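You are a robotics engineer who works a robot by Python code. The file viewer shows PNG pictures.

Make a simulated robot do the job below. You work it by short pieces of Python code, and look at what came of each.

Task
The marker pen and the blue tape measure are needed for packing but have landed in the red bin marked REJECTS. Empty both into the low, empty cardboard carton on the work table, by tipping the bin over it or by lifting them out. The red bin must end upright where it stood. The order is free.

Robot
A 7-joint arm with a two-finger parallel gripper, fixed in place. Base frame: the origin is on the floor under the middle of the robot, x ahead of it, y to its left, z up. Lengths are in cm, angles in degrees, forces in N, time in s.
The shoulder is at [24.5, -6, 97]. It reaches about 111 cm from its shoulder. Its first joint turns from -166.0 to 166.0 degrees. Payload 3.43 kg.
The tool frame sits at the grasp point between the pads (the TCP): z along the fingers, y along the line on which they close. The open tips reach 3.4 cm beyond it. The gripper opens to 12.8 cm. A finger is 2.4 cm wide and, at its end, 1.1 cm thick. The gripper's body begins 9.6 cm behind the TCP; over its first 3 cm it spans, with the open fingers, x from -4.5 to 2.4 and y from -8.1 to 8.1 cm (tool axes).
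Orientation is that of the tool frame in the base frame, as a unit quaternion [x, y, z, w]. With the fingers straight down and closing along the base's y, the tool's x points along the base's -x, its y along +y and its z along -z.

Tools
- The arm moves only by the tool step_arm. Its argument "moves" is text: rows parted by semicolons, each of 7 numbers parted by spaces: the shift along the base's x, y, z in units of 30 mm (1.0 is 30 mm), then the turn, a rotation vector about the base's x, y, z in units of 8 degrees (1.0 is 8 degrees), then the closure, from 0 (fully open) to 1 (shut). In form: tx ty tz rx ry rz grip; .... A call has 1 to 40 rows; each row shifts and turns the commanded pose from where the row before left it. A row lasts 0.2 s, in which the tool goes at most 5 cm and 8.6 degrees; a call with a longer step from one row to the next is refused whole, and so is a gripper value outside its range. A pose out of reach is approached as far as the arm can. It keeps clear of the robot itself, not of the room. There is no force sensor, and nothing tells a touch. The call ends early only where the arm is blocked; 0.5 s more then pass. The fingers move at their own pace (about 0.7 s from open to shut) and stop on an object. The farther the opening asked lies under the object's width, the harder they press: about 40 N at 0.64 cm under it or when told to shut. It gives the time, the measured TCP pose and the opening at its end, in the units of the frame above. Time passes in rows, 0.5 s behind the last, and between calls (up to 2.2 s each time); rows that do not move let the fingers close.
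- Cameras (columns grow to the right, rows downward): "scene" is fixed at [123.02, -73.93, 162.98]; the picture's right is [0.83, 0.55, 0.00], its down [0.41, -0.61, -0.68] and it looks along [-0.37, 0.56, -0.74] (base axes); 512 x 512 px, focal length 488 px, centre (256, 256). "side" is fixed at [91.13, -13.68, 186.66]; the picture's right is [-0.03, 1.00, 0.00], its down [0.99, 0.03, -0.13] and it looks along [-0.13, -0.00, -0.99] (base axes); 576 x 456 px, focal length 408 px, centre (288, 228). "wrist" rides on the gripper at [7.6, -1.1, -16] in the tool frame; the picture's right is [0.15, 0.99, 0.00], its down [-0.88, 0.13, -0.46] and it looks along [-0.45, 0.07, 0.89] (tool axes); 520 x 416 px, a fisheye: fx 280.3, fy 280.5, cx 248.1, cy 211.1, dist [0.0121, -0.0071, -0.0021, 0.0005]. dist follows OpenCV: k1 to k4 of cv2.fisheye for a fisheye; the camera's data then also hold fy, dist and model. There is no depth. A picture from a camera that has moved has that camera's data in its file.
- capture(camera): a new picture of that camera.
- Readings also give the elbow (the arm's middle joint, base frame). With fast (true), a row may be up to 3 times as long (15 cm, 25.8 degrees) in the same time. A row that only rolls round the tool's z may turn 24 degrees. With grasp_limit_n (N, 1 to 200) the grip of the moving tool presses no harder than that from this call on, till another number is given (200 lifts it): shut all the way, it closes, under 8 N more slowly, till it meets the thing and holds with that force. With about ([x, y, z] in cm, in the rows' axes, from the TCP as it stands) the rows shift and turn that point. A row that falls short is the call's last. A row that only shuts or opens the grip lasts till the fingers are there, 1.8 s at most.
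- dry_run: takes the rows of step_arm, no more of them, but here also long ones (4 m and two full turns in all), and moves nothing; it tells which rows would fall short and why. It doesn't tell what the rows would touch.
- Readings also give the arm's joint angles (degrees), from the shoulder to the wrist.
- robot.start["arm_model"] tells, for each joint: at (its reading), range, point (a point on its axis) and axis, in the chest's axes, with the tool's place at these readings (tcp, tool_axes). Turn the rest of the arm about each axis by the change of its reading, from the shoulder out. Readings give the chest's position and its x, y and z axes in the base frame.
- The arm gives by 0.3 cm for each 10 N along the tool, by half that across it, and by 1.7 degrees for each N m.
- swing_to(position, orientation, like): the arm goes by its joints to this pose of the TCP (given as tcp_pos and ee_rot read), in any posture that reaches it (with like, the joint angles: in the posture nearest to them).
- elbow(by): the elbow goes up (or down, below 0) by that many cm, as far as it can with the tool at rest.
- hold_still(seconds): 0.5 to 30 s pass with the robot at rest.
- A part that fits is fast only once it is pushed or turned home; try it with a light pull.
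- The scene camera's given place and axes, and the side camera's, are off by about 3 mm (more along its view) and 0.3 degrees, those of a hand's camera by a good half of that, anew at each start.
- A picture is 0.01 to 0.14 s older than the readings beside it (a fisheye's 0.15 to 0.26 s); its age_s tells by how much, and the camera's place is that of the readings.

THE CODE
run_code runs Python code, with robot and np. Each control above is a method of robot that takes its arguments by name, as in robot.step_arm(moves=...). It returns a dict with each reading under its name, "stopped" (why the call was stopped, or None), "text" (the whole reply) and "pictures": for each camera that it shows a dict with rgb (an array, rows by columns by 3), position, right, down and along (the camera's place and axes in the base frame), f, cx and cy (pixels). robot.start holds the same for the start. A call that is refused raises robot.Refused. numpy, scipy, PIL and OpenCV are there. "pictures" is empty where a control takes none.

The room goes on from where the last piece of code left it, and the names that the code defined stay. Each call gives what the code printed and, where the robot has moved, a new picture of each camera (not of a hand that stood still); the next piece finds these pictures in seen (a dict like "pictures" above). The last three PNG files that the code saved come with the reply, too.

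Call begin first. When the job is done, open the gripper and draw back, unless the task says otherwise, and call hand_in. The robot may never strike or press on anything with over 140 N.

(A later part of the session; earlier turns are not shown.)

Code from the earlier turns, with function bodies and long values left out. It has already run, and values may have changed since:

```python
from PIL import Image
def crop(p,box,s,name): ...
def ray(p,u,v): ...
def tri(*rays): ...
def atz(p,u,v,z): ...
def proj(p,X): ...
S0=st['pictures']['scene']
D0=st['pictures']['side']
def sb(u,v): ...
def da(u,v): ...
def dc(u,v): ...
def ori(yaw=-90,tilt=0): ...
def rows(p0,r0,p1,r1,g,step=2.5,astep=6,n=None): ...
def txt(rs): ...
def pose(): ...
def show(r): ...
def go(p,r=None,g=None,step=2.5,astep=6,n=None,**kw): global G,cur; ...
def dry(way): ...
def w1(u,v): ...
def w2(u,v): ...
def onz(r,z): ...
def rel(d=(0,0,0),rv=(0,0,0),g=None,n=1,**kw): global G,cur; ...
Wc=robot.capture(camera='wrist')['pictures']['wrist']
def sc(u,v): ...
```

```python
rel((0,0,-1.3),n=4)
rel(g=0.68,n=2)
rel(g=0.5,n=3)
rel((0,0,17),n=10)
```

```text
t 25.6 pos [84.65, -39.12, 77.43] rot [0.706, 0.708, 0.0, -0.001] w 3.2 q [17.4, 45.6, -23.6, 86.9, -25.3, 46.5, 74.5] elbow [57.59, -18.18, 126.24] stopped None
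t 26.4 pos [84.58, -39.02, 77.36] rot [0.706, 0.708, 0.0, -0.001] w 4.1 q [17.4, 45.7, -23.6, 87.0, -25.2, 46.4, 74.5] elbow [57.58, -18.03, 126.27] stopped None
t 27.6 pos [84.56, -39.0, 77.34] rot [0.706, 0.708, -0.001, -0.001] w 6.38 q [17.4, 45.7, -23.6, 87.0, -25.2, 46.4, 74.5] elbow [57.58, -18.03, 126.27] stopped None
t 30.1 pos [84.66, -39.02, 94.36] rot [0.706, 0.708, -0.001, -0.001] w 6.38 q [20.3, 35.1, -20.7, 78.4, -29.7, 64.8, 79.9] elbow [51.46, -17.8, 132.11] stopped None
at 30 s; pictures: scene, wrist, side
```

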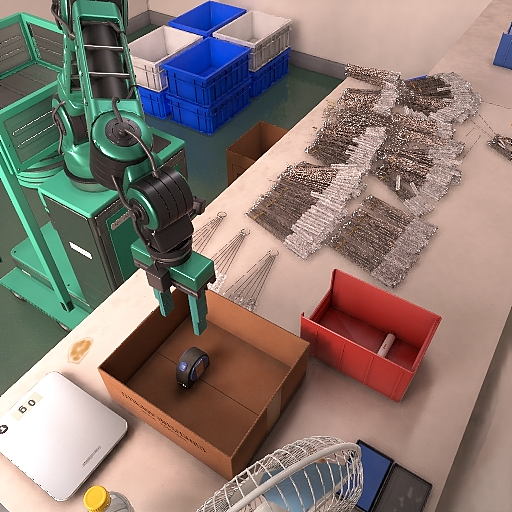

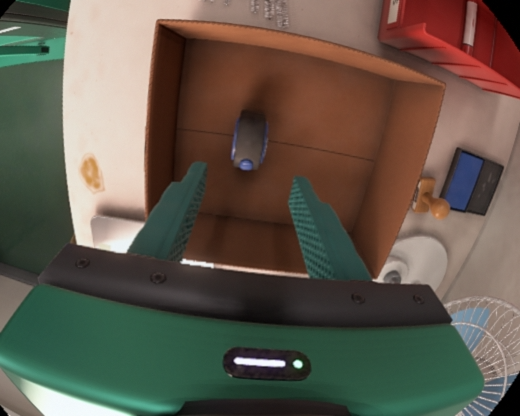

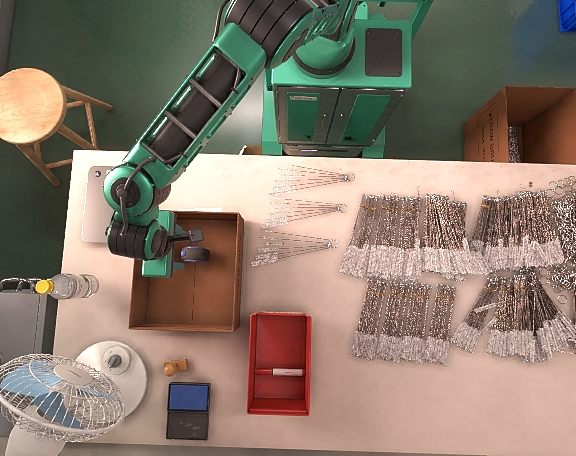

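```python
T=11; rt=ori(-90,T); tz=rt.apply([0,0,1])
M=np.array([115.2,-14.95,73.4])
pg=M-3.1*tz
print(pg)
dry([((105,-15,95),rt),(pg-13*tz,rt),(pg-6*tz,rt),(pg,rt)])
go((103,-17,95),rt,g=0.72,step=2.5)
go(pg-13*tz,rt,step=1.5)
go(pg-6*tz,rt,step=1.2)
W3=robot.capture(camera='wrist')['pictures']['wrist']
crop(W3,(150,50,370,270),5,'a.png')
```

```text
[114.61 -14.95  76.44]
every row is in reach
t 33.0 pos [103.0, -17.0, 94.88] rot [0.705, 0.703, 0.065, 0.068] w 3.58 q [5.9, 41.6, -8.6, 64.9, -16.5, 61.4, 93.7] elbow [57.59, -9.8, 128.39] stopped None
t 35.1 pos [112.07, -14.84, 89.19] rot [0.703, 0.705, 0.067, 0.065] w 3.58 q [6.8, 59.2, -2.8, 38.6, -12.8, 70.3, 94.2] elbow [65.59, -10.96, 116.72] stopped None
t 36.6 pos [113.4, -15.0, 82.4] rot [0.702, 0.705, 0.071, 0.07] w 3.58 q [6.4, 63.9, -3.3, 38.7, -11.2, 65.0, 92.8] elbow [66.96, -11.18, 113.39] stopped None
at 37 s; pictures: scene, wrist, side, a.png
```

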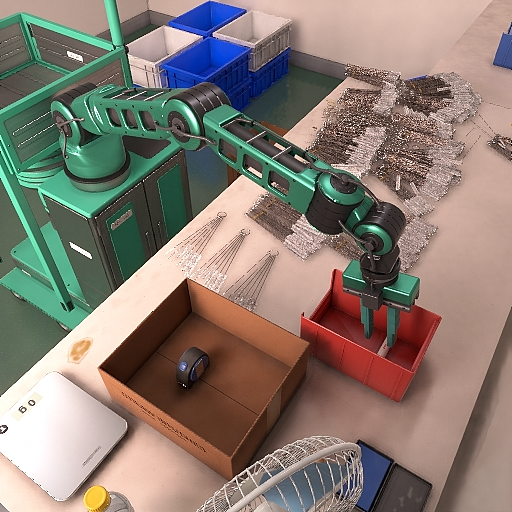

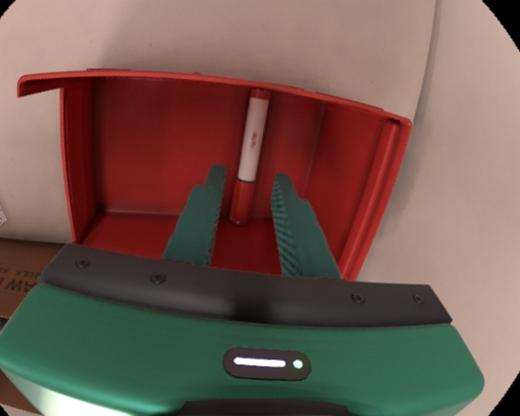

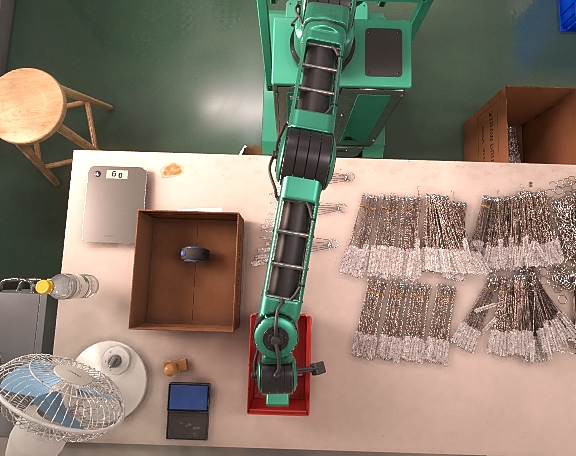

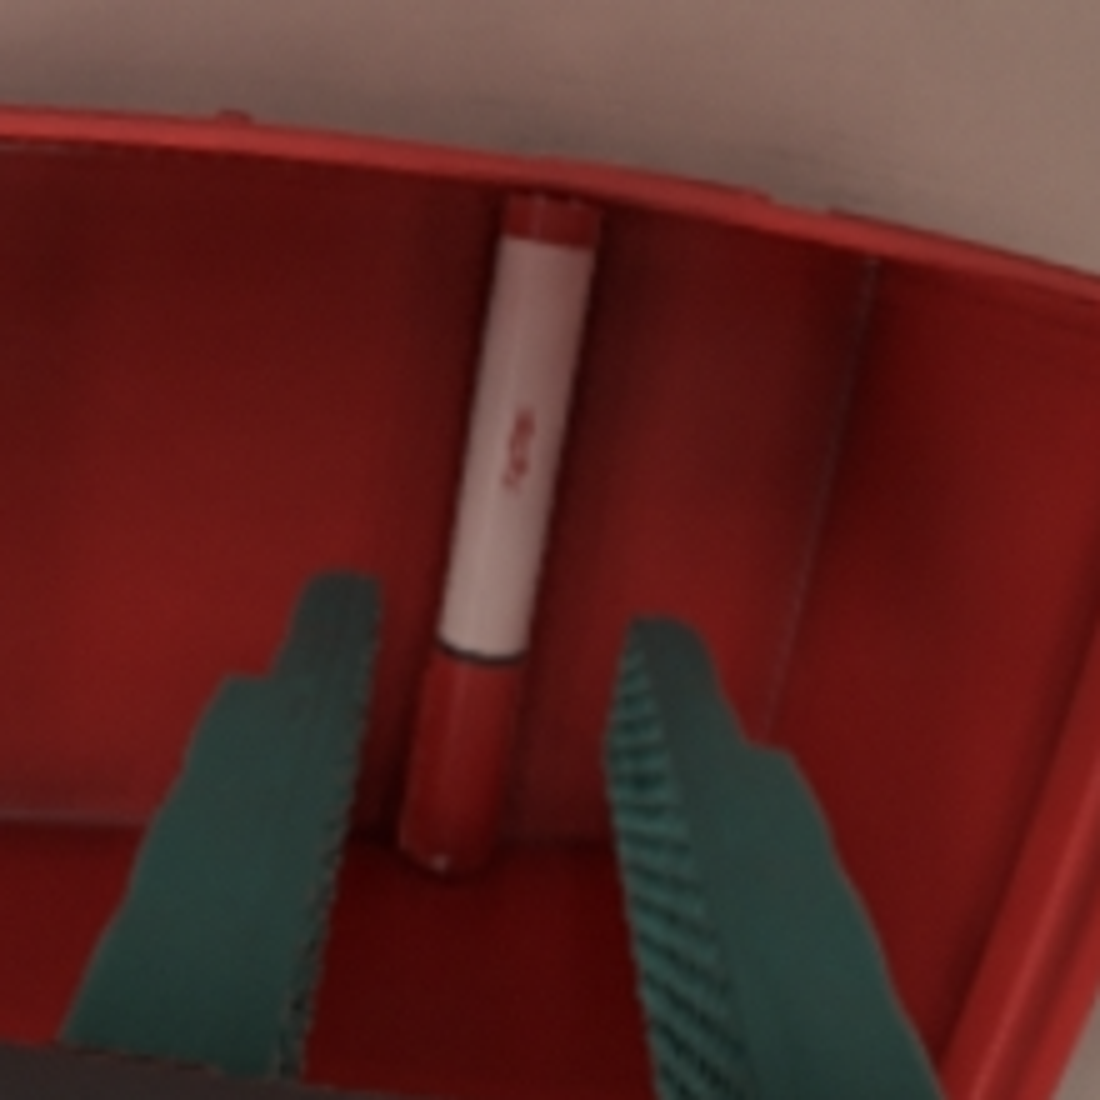

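```python
def w3(u,v):return ray(W3,150+u/5-.5,50+v/5-.5)
print('logo',tri(w1(690,364),w2(711,480),w3(519,449)),tri(w1(690,364),w2(711,480),w3(519,449),sb(628,578),da(477,577)))
for z in (73.2,73.4,73.6):
    print(z,onz(w3(440,640),z),onz(w3(528,655),z),onz(w3(500,238),z),onz(w3(593,250),z),onz(w3(445,877),z),onz(w3(550,195),z))
print('floor lines',[onz(w3(*a),72.45) for a in [(50,822),(560,838),(873,262),(775,710),(50,148)]])
p,r=pose()
print(proj(W3,[p+r.apply([1.2,s*1.79,3.4]) for s in (-1,1)])*5-np.array([750,250])+2.5)
for t in (6,7,8,9,10):
    r_=ori(-90,t);print(t);dry([(M-3.1*r_.apply([0,0,1])+[0,0,2],r_),(M-3.1*r_.apply([0,0,1]),r_)])
```

```text
logo (array([115.27, -12.74,  73.86]), [0.14, 0.07, 0.12]) (array([114.98, -12.73,  74.47]), [0.24, 0.07, 0.2, 0.14, 0.3])
73.2 [114.41 -16.7   73.2 ] [116.2  -16.88  73.2 ] [114.38  -8.98  73.2 ] [116.09  -8.95  73.2 ] [115.25 -21.97  73.2 ] [115.14  -8.08  73.2 ]
73.4 [114.37 -16.63  73.4 ] [116.14 -16.8   73.4 ] [114.33  -8.97  73.4 ] [116.03  -8.94  73.4 ] [115.2  -21.85  73.4 ] [115.09  -8.07  73.4 ]
73.6 [114.32 -16.55  73.6 ] [116.08 -16.72  73.6 ] [114.29  -8.95  73.6 ] [115.98  -8.92  73.6 ] [115.15 -21.73  73.6 ] [115.05  -8.07  73.6 ]
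floor lines [array([106.99, -21.47,  72.45]), array([117.84, -21.33,  72.45]), array([121.97,  -8.22,  72.45]), array([122.11, -17.97,  72.45]), array([106.35,  -8.2 ,  72.45])]
[[386.89 583.42]
 [627.82 618.19]]
6
would fall short: row 1 (row 1: the arm is stretched; short by 2.1 cm and 3.0 degrees; no clear posture reaches the last pose from here; it does with the tool turned by [0.0, -30.0, 0.0] degrees about the base axes)
7
would fall short: row 1 (row 1: the arm is stretched; short by 1.8 cm and 2.0 degrees; no clear posture reaches the last pose from here; it does with the tool turned by [0.0, -30.0, 0.0] degrees about the base axes)
8
would fall short: row 1 (row 1: the arm is stretched; short by 1.4 cm and 1.0 degrees; no clear posture reaches the last pose from here; it does with the tool turned by [21.0, -21.0, 3.0] degrees about the base axes)
9
would fall short: row 1 (row 1: the arm is stretched; short by 0.8 cm and 1.0 degrees; no clear posture reaches the last pose from here; it does with the tool turned by [21.0, -21.0, 3.0] degrees about the base axes)
10
every row is in reach
at 37 s; pictures: scene, wrist, side
```

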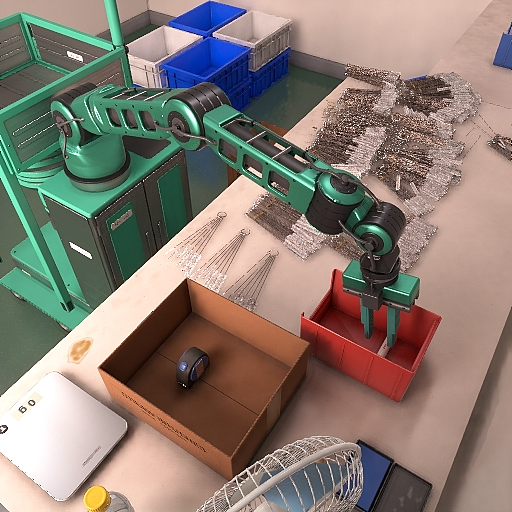

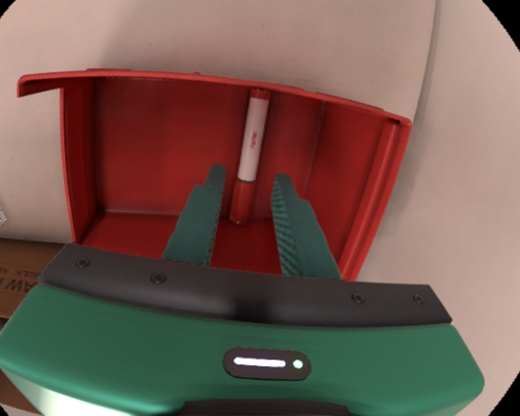

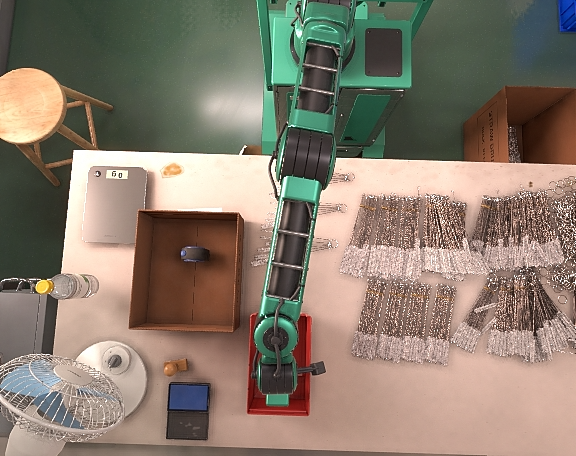

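```python
go(pg-2*tz,rt,g=0.765,step=1.0)
go(pg+[0,0,-0.1],rt,step=0.5)
W4=robot.capture(camera='wrist')['pictures']['wrist']
crop(W4,(150,50,370,270),5,'a.png')
```

```text
t 38.8 pos [114.12, -14.98, 78.37] rot [0.705, 0.704, 0.065, 0.064] w 2.96 q [6.5, 69.6, -4.8, 32.2, -15.4, 66.4, 97.1] elbow [68.28, -11.34, 109.11] stopped None
t 40.2 pos [114.76, -14.82, 76.54] rot [0.703, 0.705, 0.068, 0.066] w 2.96 q [6.3, 71.4, -4.9, 31.4, -14.7, 64.8, 96.7] elbow [68.8, -11.13, 107.5] stopped None
at 40 s; pictures: scene, wrist, side, a.png
```

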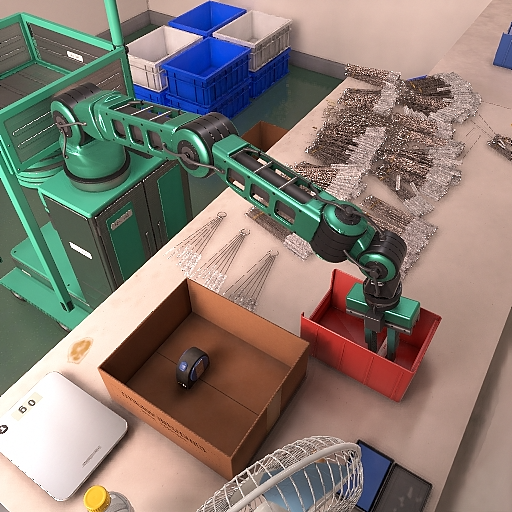

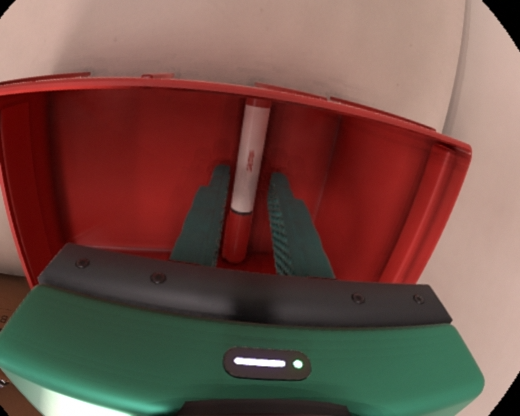

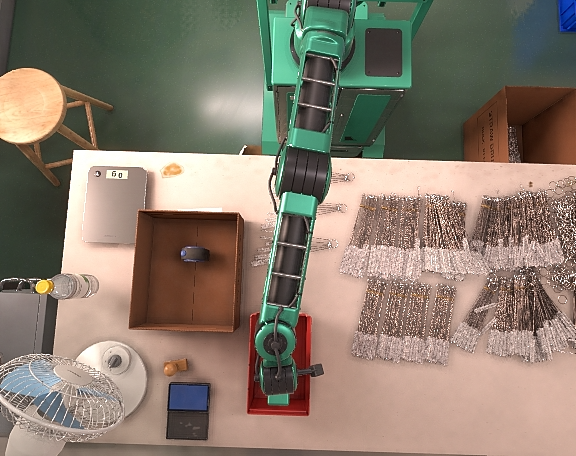

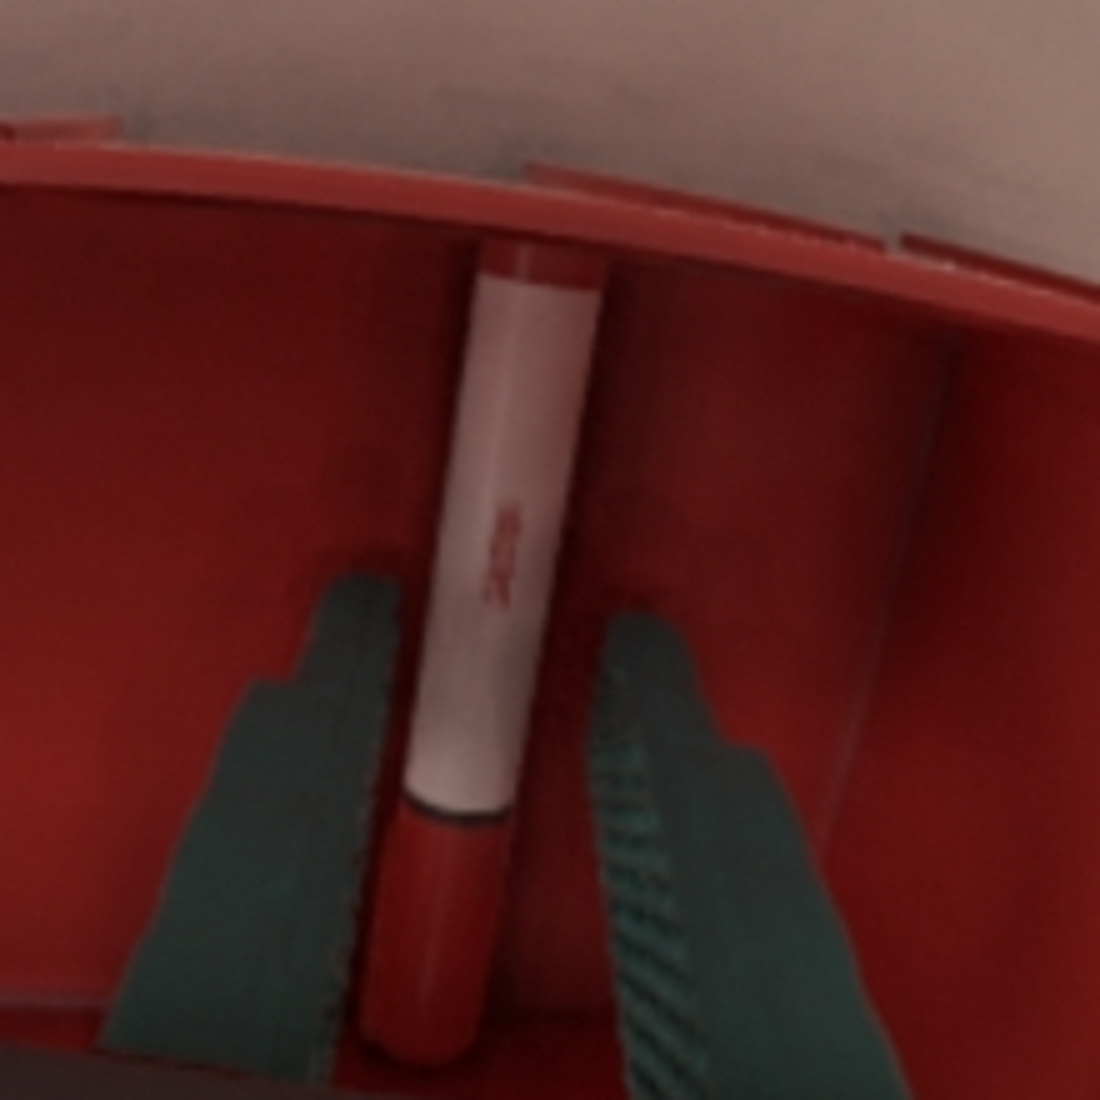

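```python
rel((-0.15,0,-0.1))
rel((0,0,-0.1),g=0.8)
rel(g=1,grasp_limit_n=15)
rel(n=2)
crop(robot.capture(camera='wrist')['pictures']['wrist'],(150,50,370,270),5,'a.png')
```

```text
t 40.6 pos [114.45, -14.93, 76.45] rot [0.704, 0.704, 0.069, 0.067] w 2.96 q [6.1, 70.6, -5.2, 33.2, -14.8, 63.8, 96.8] elbow [68.36, -11.21, 108.26] stopped None
t 41.5 pos [114.58, -14.91, 76.29] rot [0.704, 0.703, 0.071, 0.069] w 2.57 q [6.1, 70.2, -5.4, 34.4, -14.9, 62.6, 96.9] elbow [68.78, -11.07, 108.62] stopped None
t 43.0 pos [114.65, -14.8, 76.32] rot [0.704, 0.703, 0.069, 0.071] w 1.6 q [5.9, 70.4, -5.6, 33.7, -14.7, 63.1, 96.7] elbow [68.52, -10.95, 108.2] stopped None
t 44.5 pos [114.7, -14.92, 76.17] rot [0.704, 0.703, 0.07, 0.071] w 1.6 q [6.0, 70.4, -5.4, 34.0, -14.6, 62.8, 96.6] elbow [68.16, -10.85, 108.44] stopped None
at 44 s; pictures: scene, wrist, side, a.png
```

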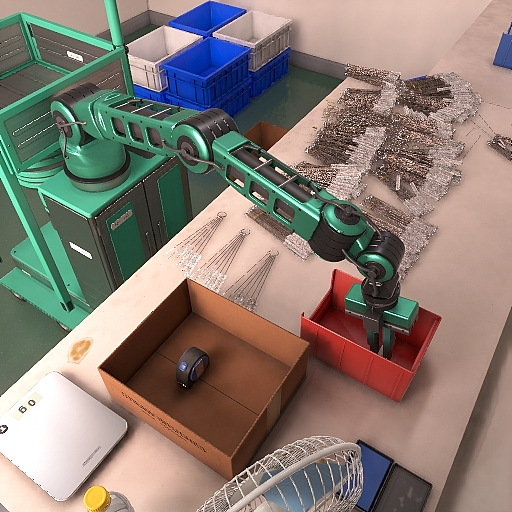

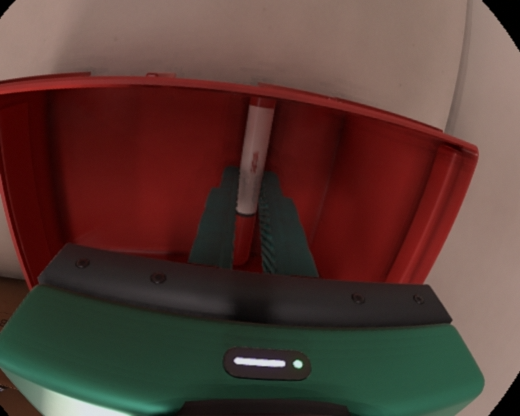

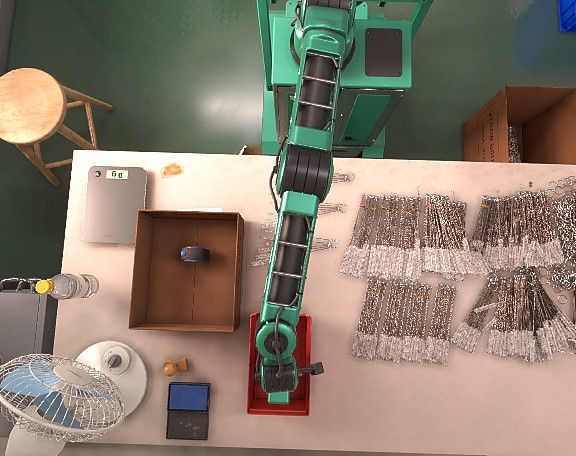

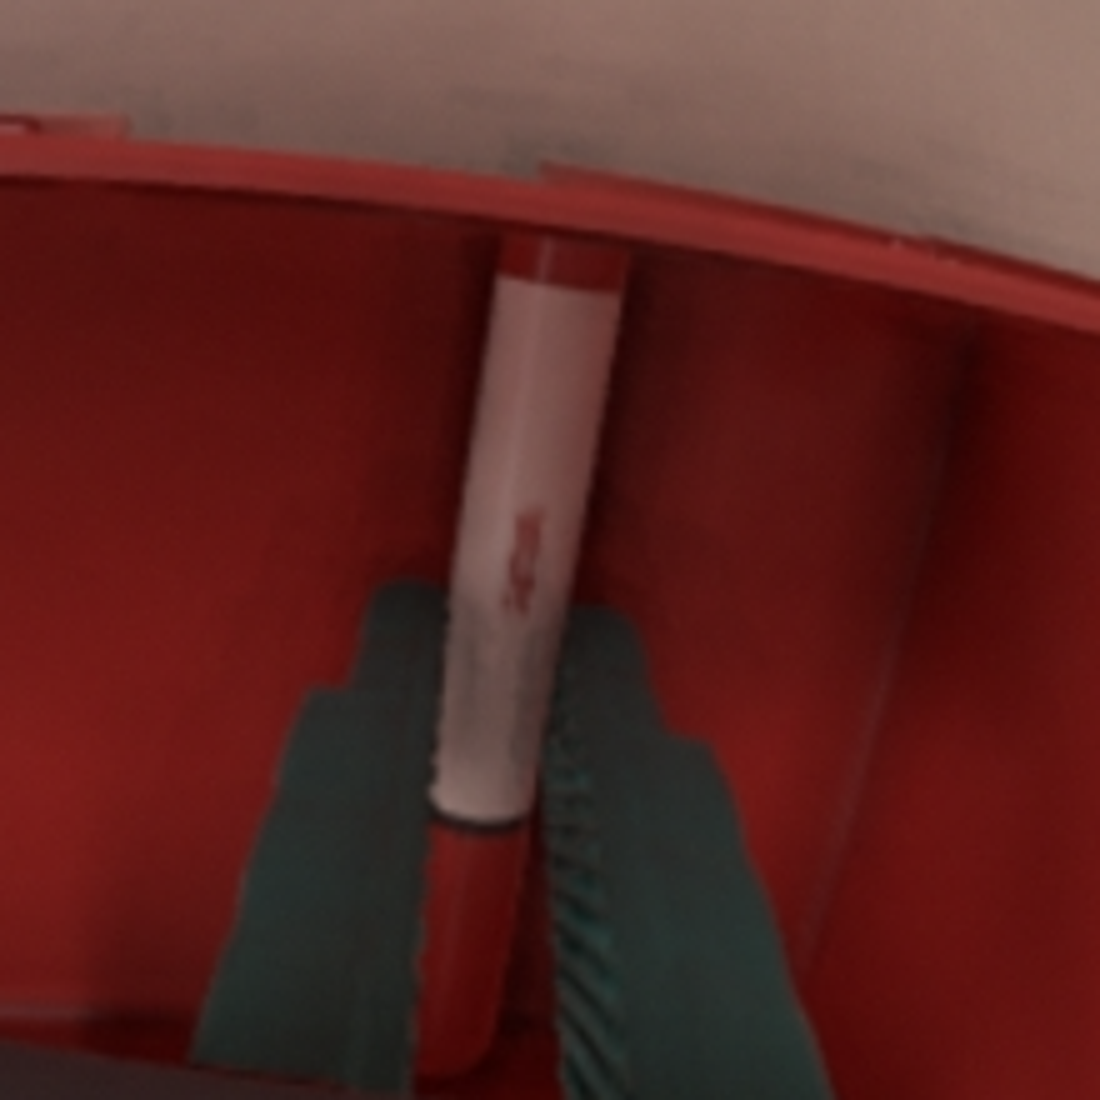

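```python
rel(-4*tz,n=8)
crop(robot.capture(camera='wrist')['pictures']['wrist'],(150,50,370,270),4,'a.png')
s=robot.capture(camera='scene')['pictures']['scene']
Image.fromarray(np.hstack([S0['rgb'][250:420,280:460],s['rgb'][250:420,280:460]])).resize((1440,680),Image.BICUBIC).save('b.png')
```

```text
t 47.1 pos [113.68, -14.87, 80.14] rot [0.705, 0.702, 0.07, 0.071] w 1.6 q [5.9, 65.9, -5.3, 37.7, -14.5, 63.6, 96.3] elbow [67.58, -10.82, 111.66] stopped None
at 47 s; pictures: scene, wrist, side, a.png, b.png
```

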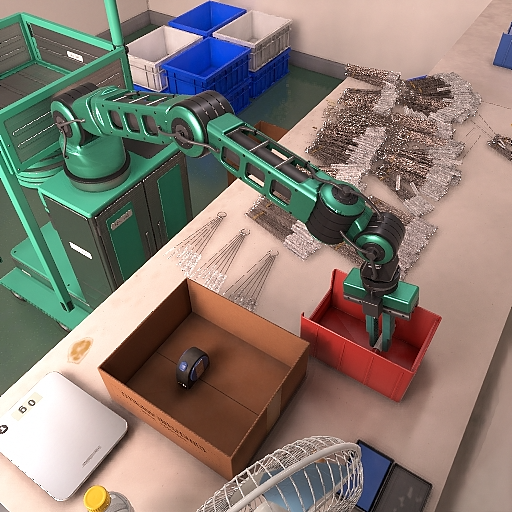

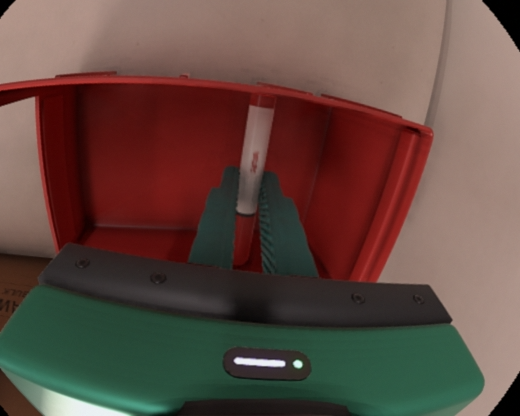

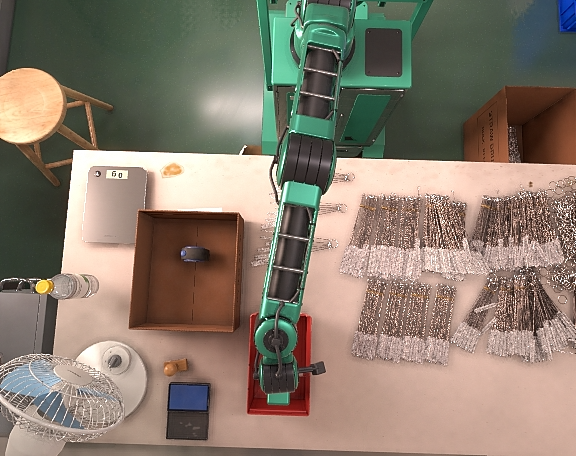

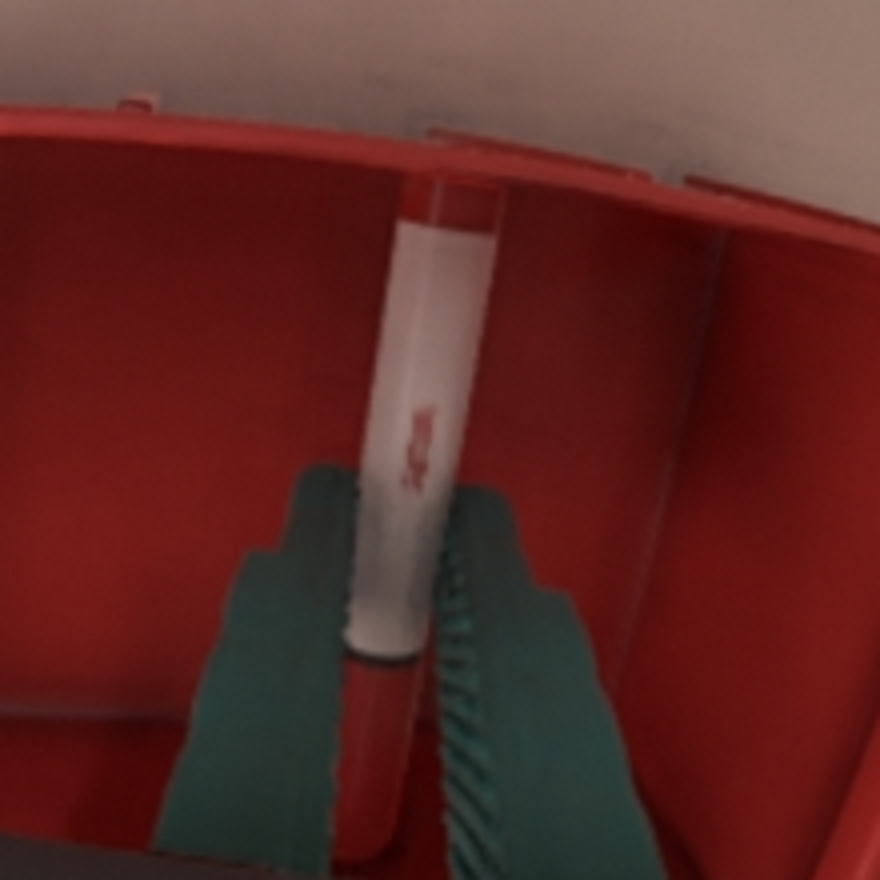

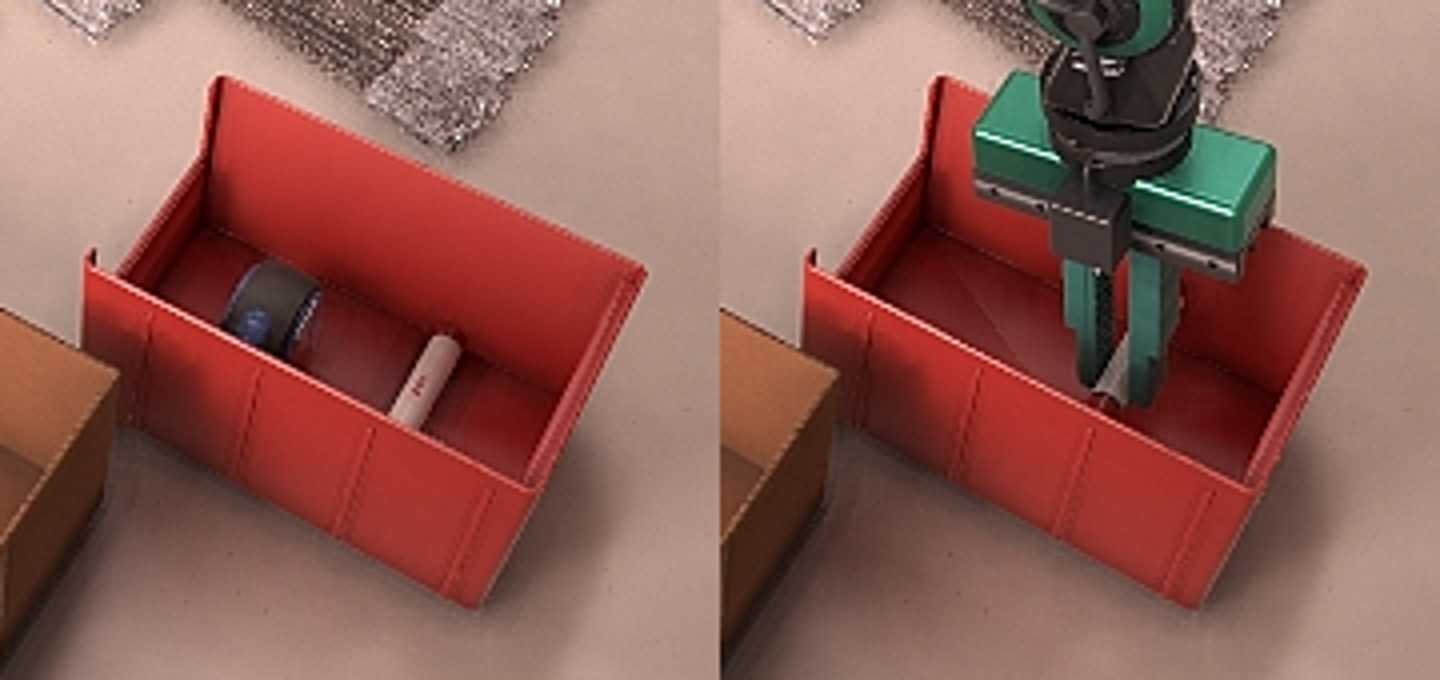

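```python
rel((-3.5,-0.1,13),n=20)
s=robot.capture(camera='scene')['pictures']['scene']
Image.fromarray(np.hstack([S0['rgb'][250:420,280:460],s['rgb'][250:420,280:460]])).resize((1440,680),Image.BICUBIC).save('b.png')
```

```text
t 51.5 pos [110.48, -15.05, 93.19] rot [0.704, 0.703, 0.07, 0.071] w 1.6 q [6.7, 54.2, -3.5, 43.0, -13.5, 70.2, 94.9] elbow [63.54, -10.77, 120.25] stopped None
at 51 s; pictures: scene, wrist, side, b.png
```

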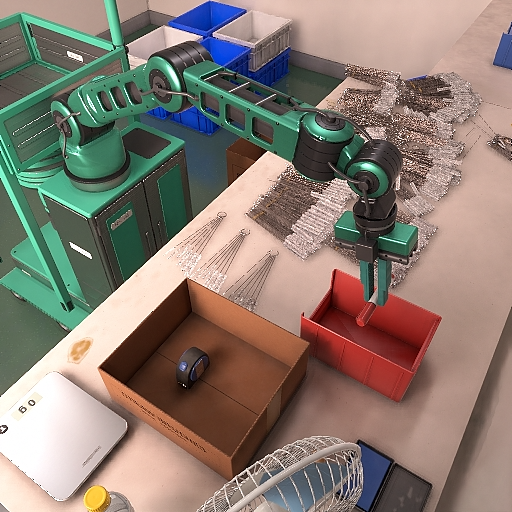

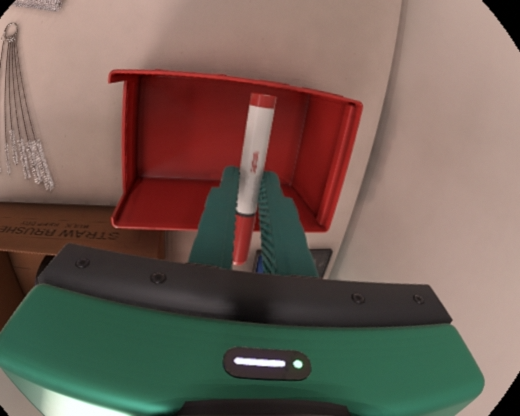

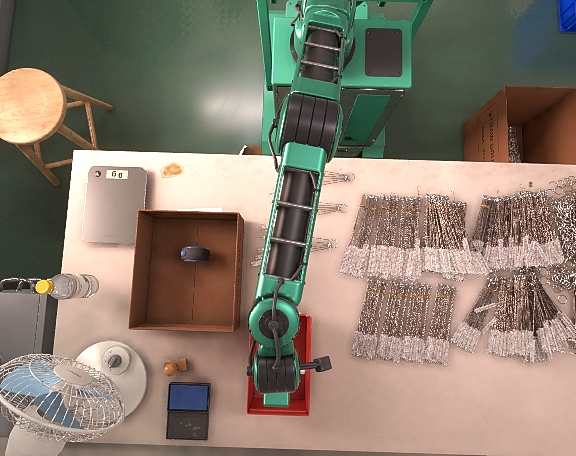

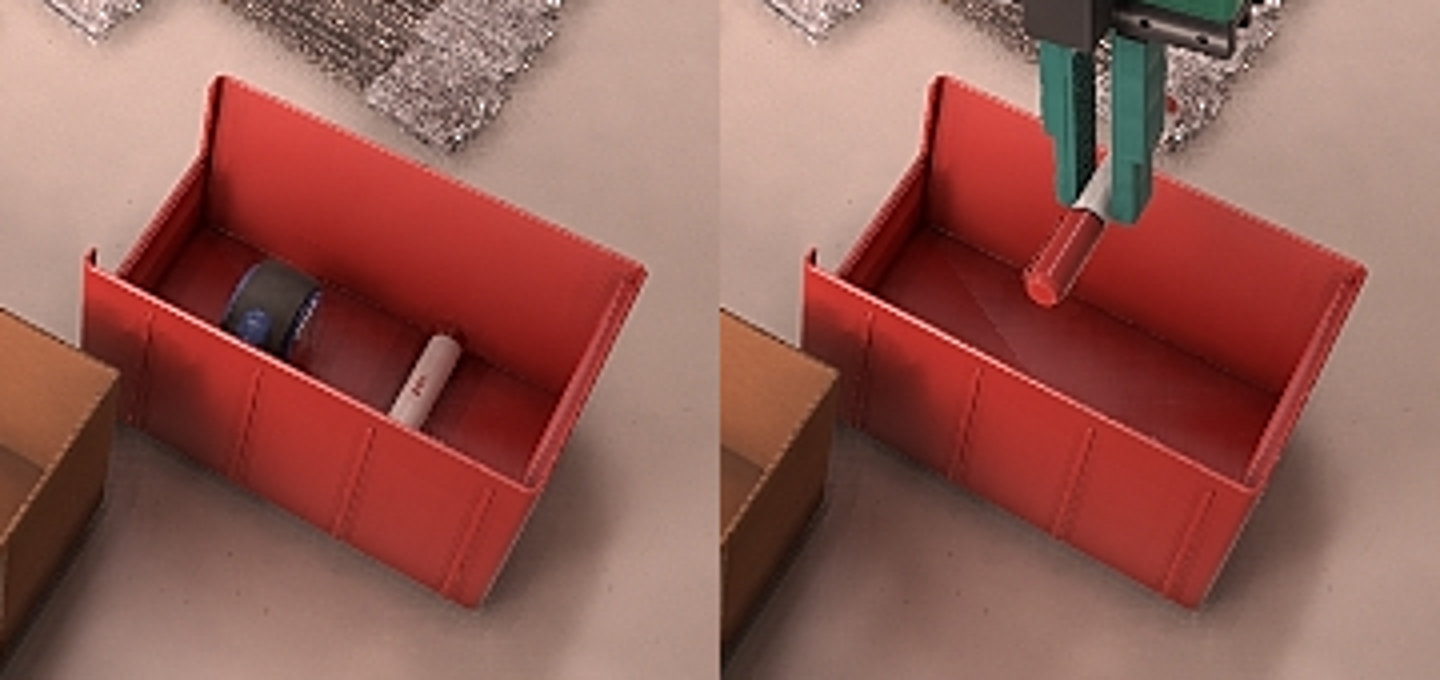

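```python
go((93.3,-38.5,93.2),ori(),step=2)
go((93.3,-38.5,77.3),ori(),step=1.5)
crop(robot.capture(camera='scene')['pictures']['scene'],(90,240,320,480),4,'c.png')
```

```text
t 55.0 pos [93.31, -38.49, 93.16] rot [0.707, 0.707, 0.002, 0.001] w 1.6 q [23.9, 45.3, -10.4, 60.2, -27.3, 72.4, 85.2] elbow [56.38, -20.78, 126.08] stopped None
t 57.5 pos [93.13, -38.38, 77.3] rot [0.709, 0.706, 0.002, 0.0] w 1.6 q [19.1, 53.5, -18.5, 69.1, -27.6, 54.9, 83.1] elbow [60.97, -20.13, 120.92] stopped None
at 58 s; pictures: scene, wrist, side, c.png
```

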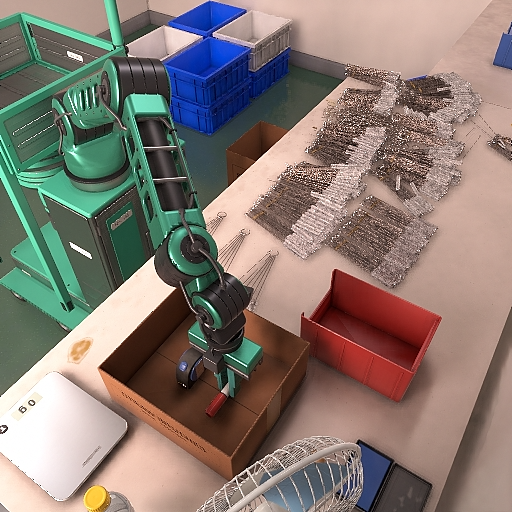

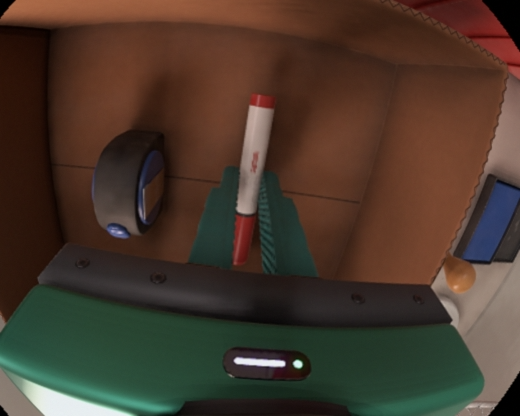

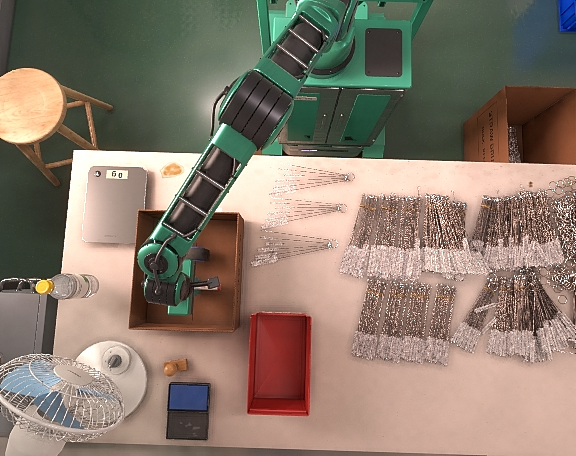

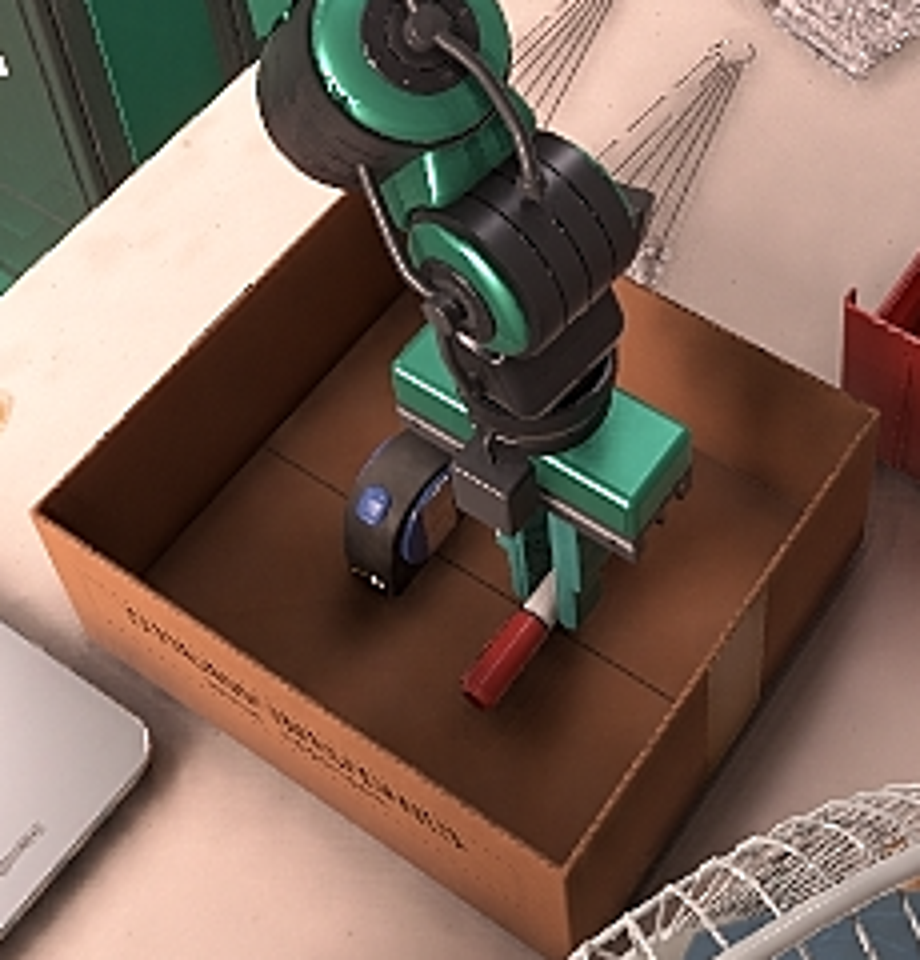

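```python
rel((0,0,-1.0),n=4)
rel(g=0.82,n=3)
rel(g=0.7,n=3)
rel((0,0,19),n=10)
```

```text
t 58.7 pos [93.12, -38.46, 76.27] rot [0.708, 0.706, 0.002, 0.002] w 1.6 q [19.0, 54.1, -18.6, 69.3, -27.2, 54.0, 82.8] elbow [61.28, -20.25, 120.32] stopped None
t 59.8 pos [93.12, -38.45, 76.25] rot [0.708, 0.706, 0.002, 0.001] w 2.28 q [19.0, 54.2, -18.6, 69.2, -27.2, 54.1, 82.8] elbow [61.28, -20.25, 120.32] stopped None
t 61.0 pos [93.12, -38.45, 76.23] rot [0.708, 0.706, 0.002, 0.001] w 3.83 q [19.1, 54.2, -18.5, 69.1, -27.2, 54.2, 82.9] elbow [61.36, -20.15, 120.36] stopped None
t 63.5 pos [93.16, -38.51, 95.38] rot [0.708, 0.706, 0.002, 0.001] w 3.83 q [24.7, 44.4, -8.6, 58.5, -26.6, 75.1, 85.2] elbow [55.81, -21.06, 126.75] stopped None
at 63 s; pictures: scene, wrist, side
```

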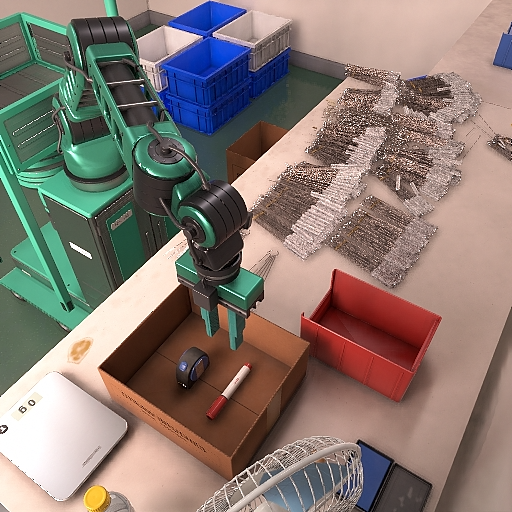

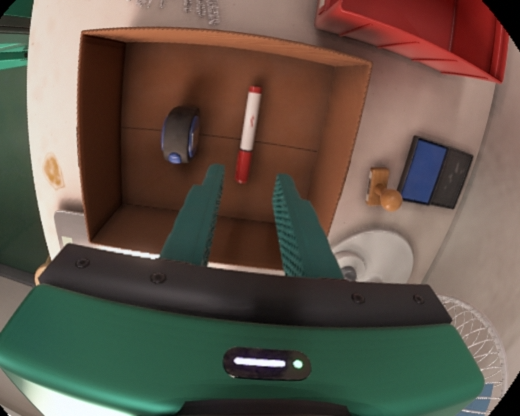

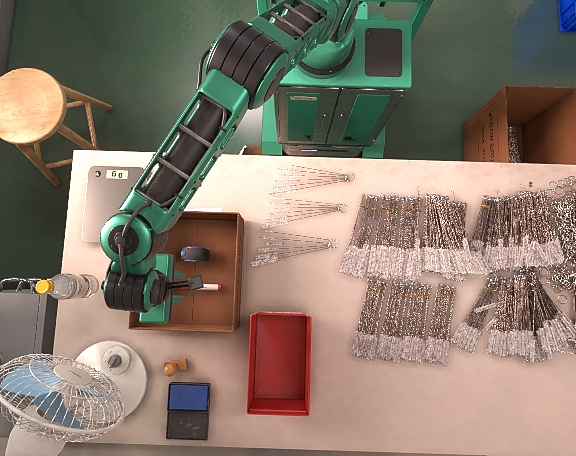

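```python
go((80,-20,108),ori(),g=0,step=3)
go((56,-5,113),ori(-30),step=3)
robot.hold_still(seconds=2)
s=robot.capture(camera='scene')['pictures']['scene'];d=robot.capture(camera='side')['pictures']['side']
Image.fromarray(np.hstack([D0['rgb'][150:456,0:400],d['rgb'][150:456,0:400]])).resize((1600,612),Image.BICUBIC).save('a.png')
Image.fromarray(np.hstack([S0['rgb'][200:512,0:470],s['rgb'][200:512,0:470]])).resize((1880,624),Image.BICUBIC).save('b.png')
Image.fromarray(np.clip(np.abs(D0['rgb'].astype(int)-d['rgb'])*3,0,255).astype('uint8')).save('c.png')
```

```text
t 65.8 pos [79.86, -20.0, 108.1] rot [0.706, 0.708, 0.0, 0.0] w 12.78 q [1.2, 15.4, -21.1, 89.3, -22.1, 74.4, 89.5] elbow [40.19, -7.51, 139.73] stopped None
t 68.1 pos [56.15, -4.98, 112.78] rot [0.258, 0.966, -0.001, 0.003] w 12.78 q [-25.6, -19.4, -11.8, 118.4, 22.9, 78.8, 21.7] elbow [14.82, -11.51, 141.23] stopped None
at 70 s; pictures: scene, wrist, side, a.png, b.png, c.png
```

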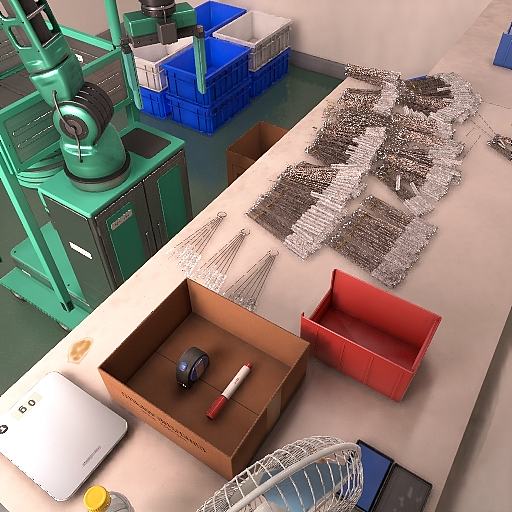

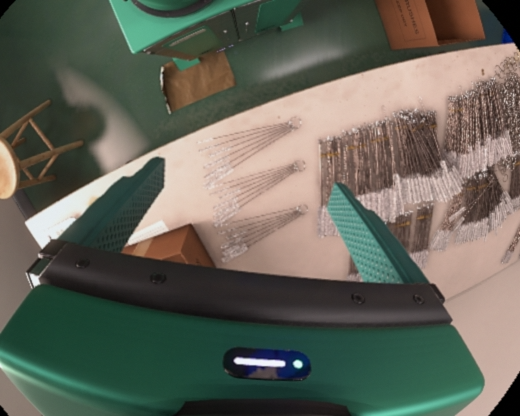

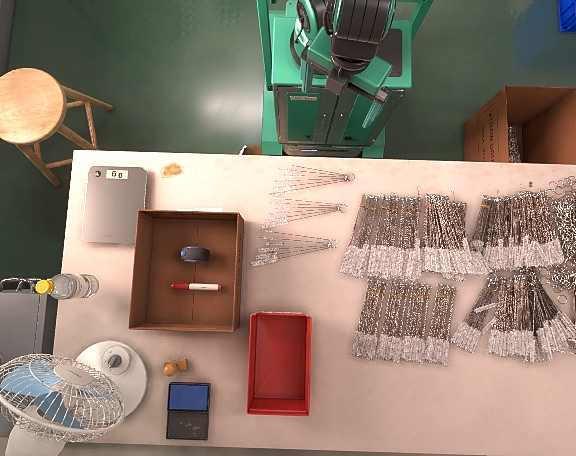

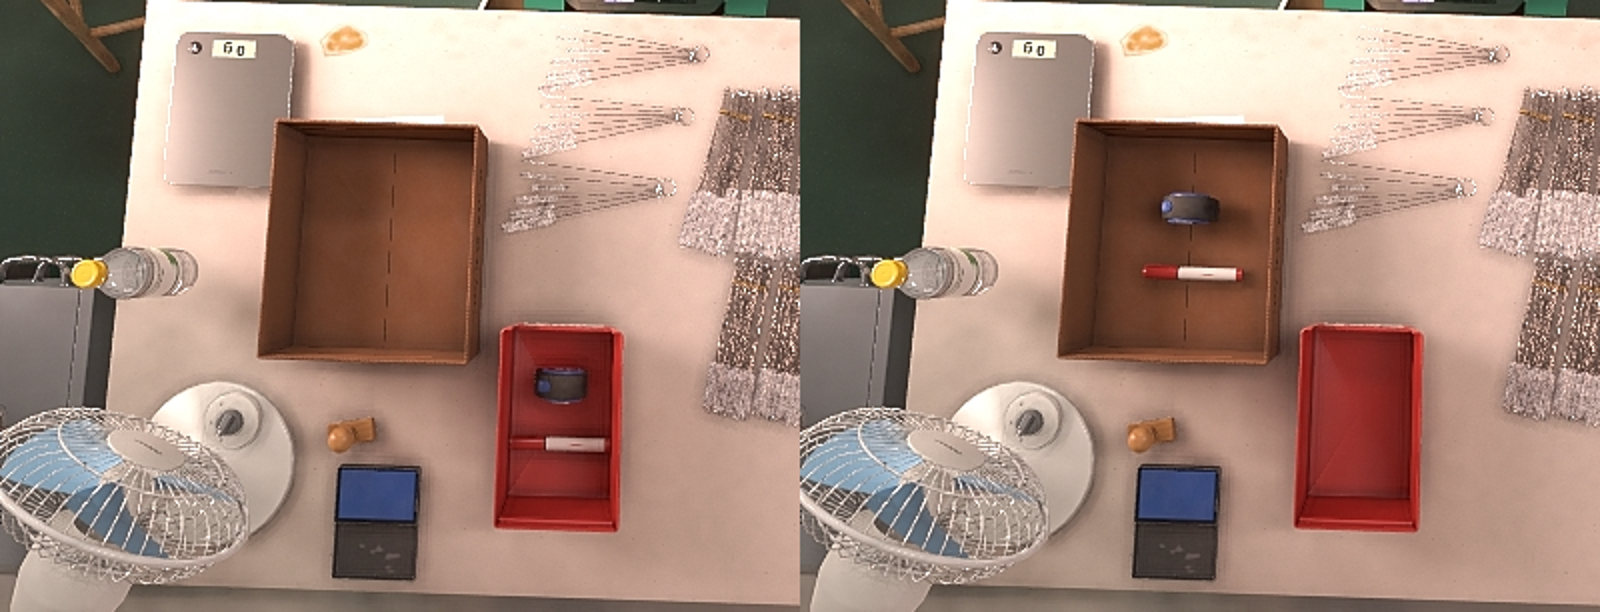

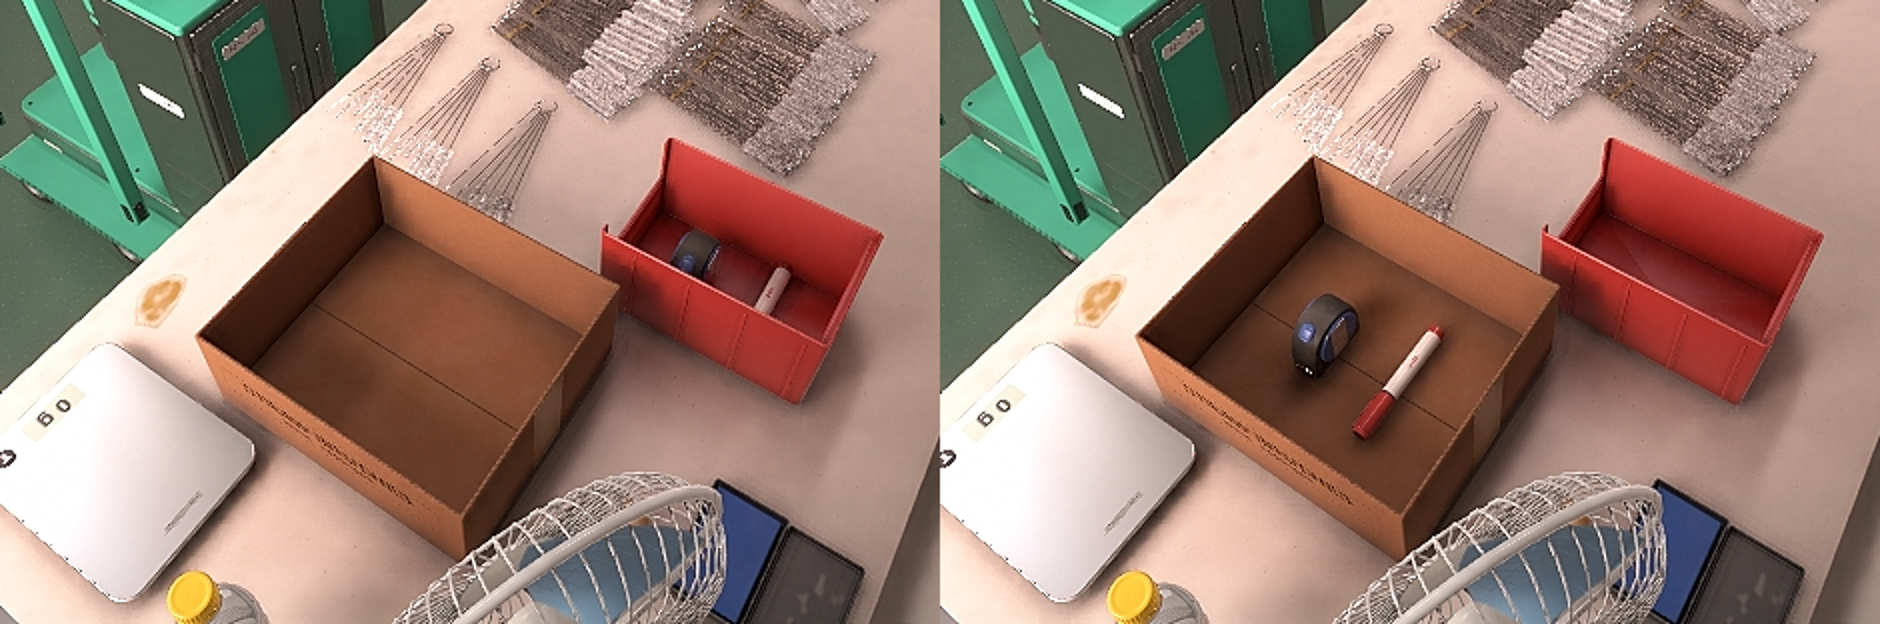

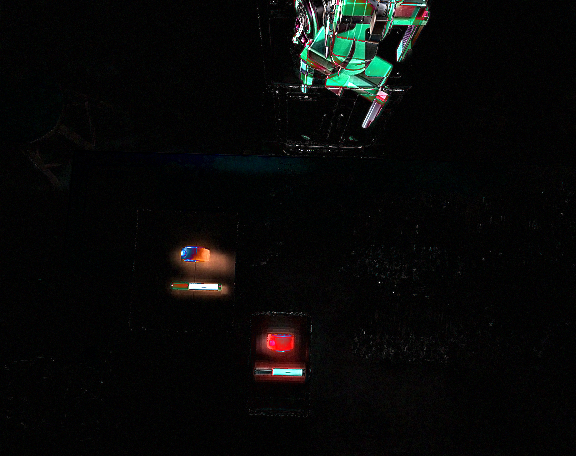

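Request:
hand_in()

```text
Handed in.
```

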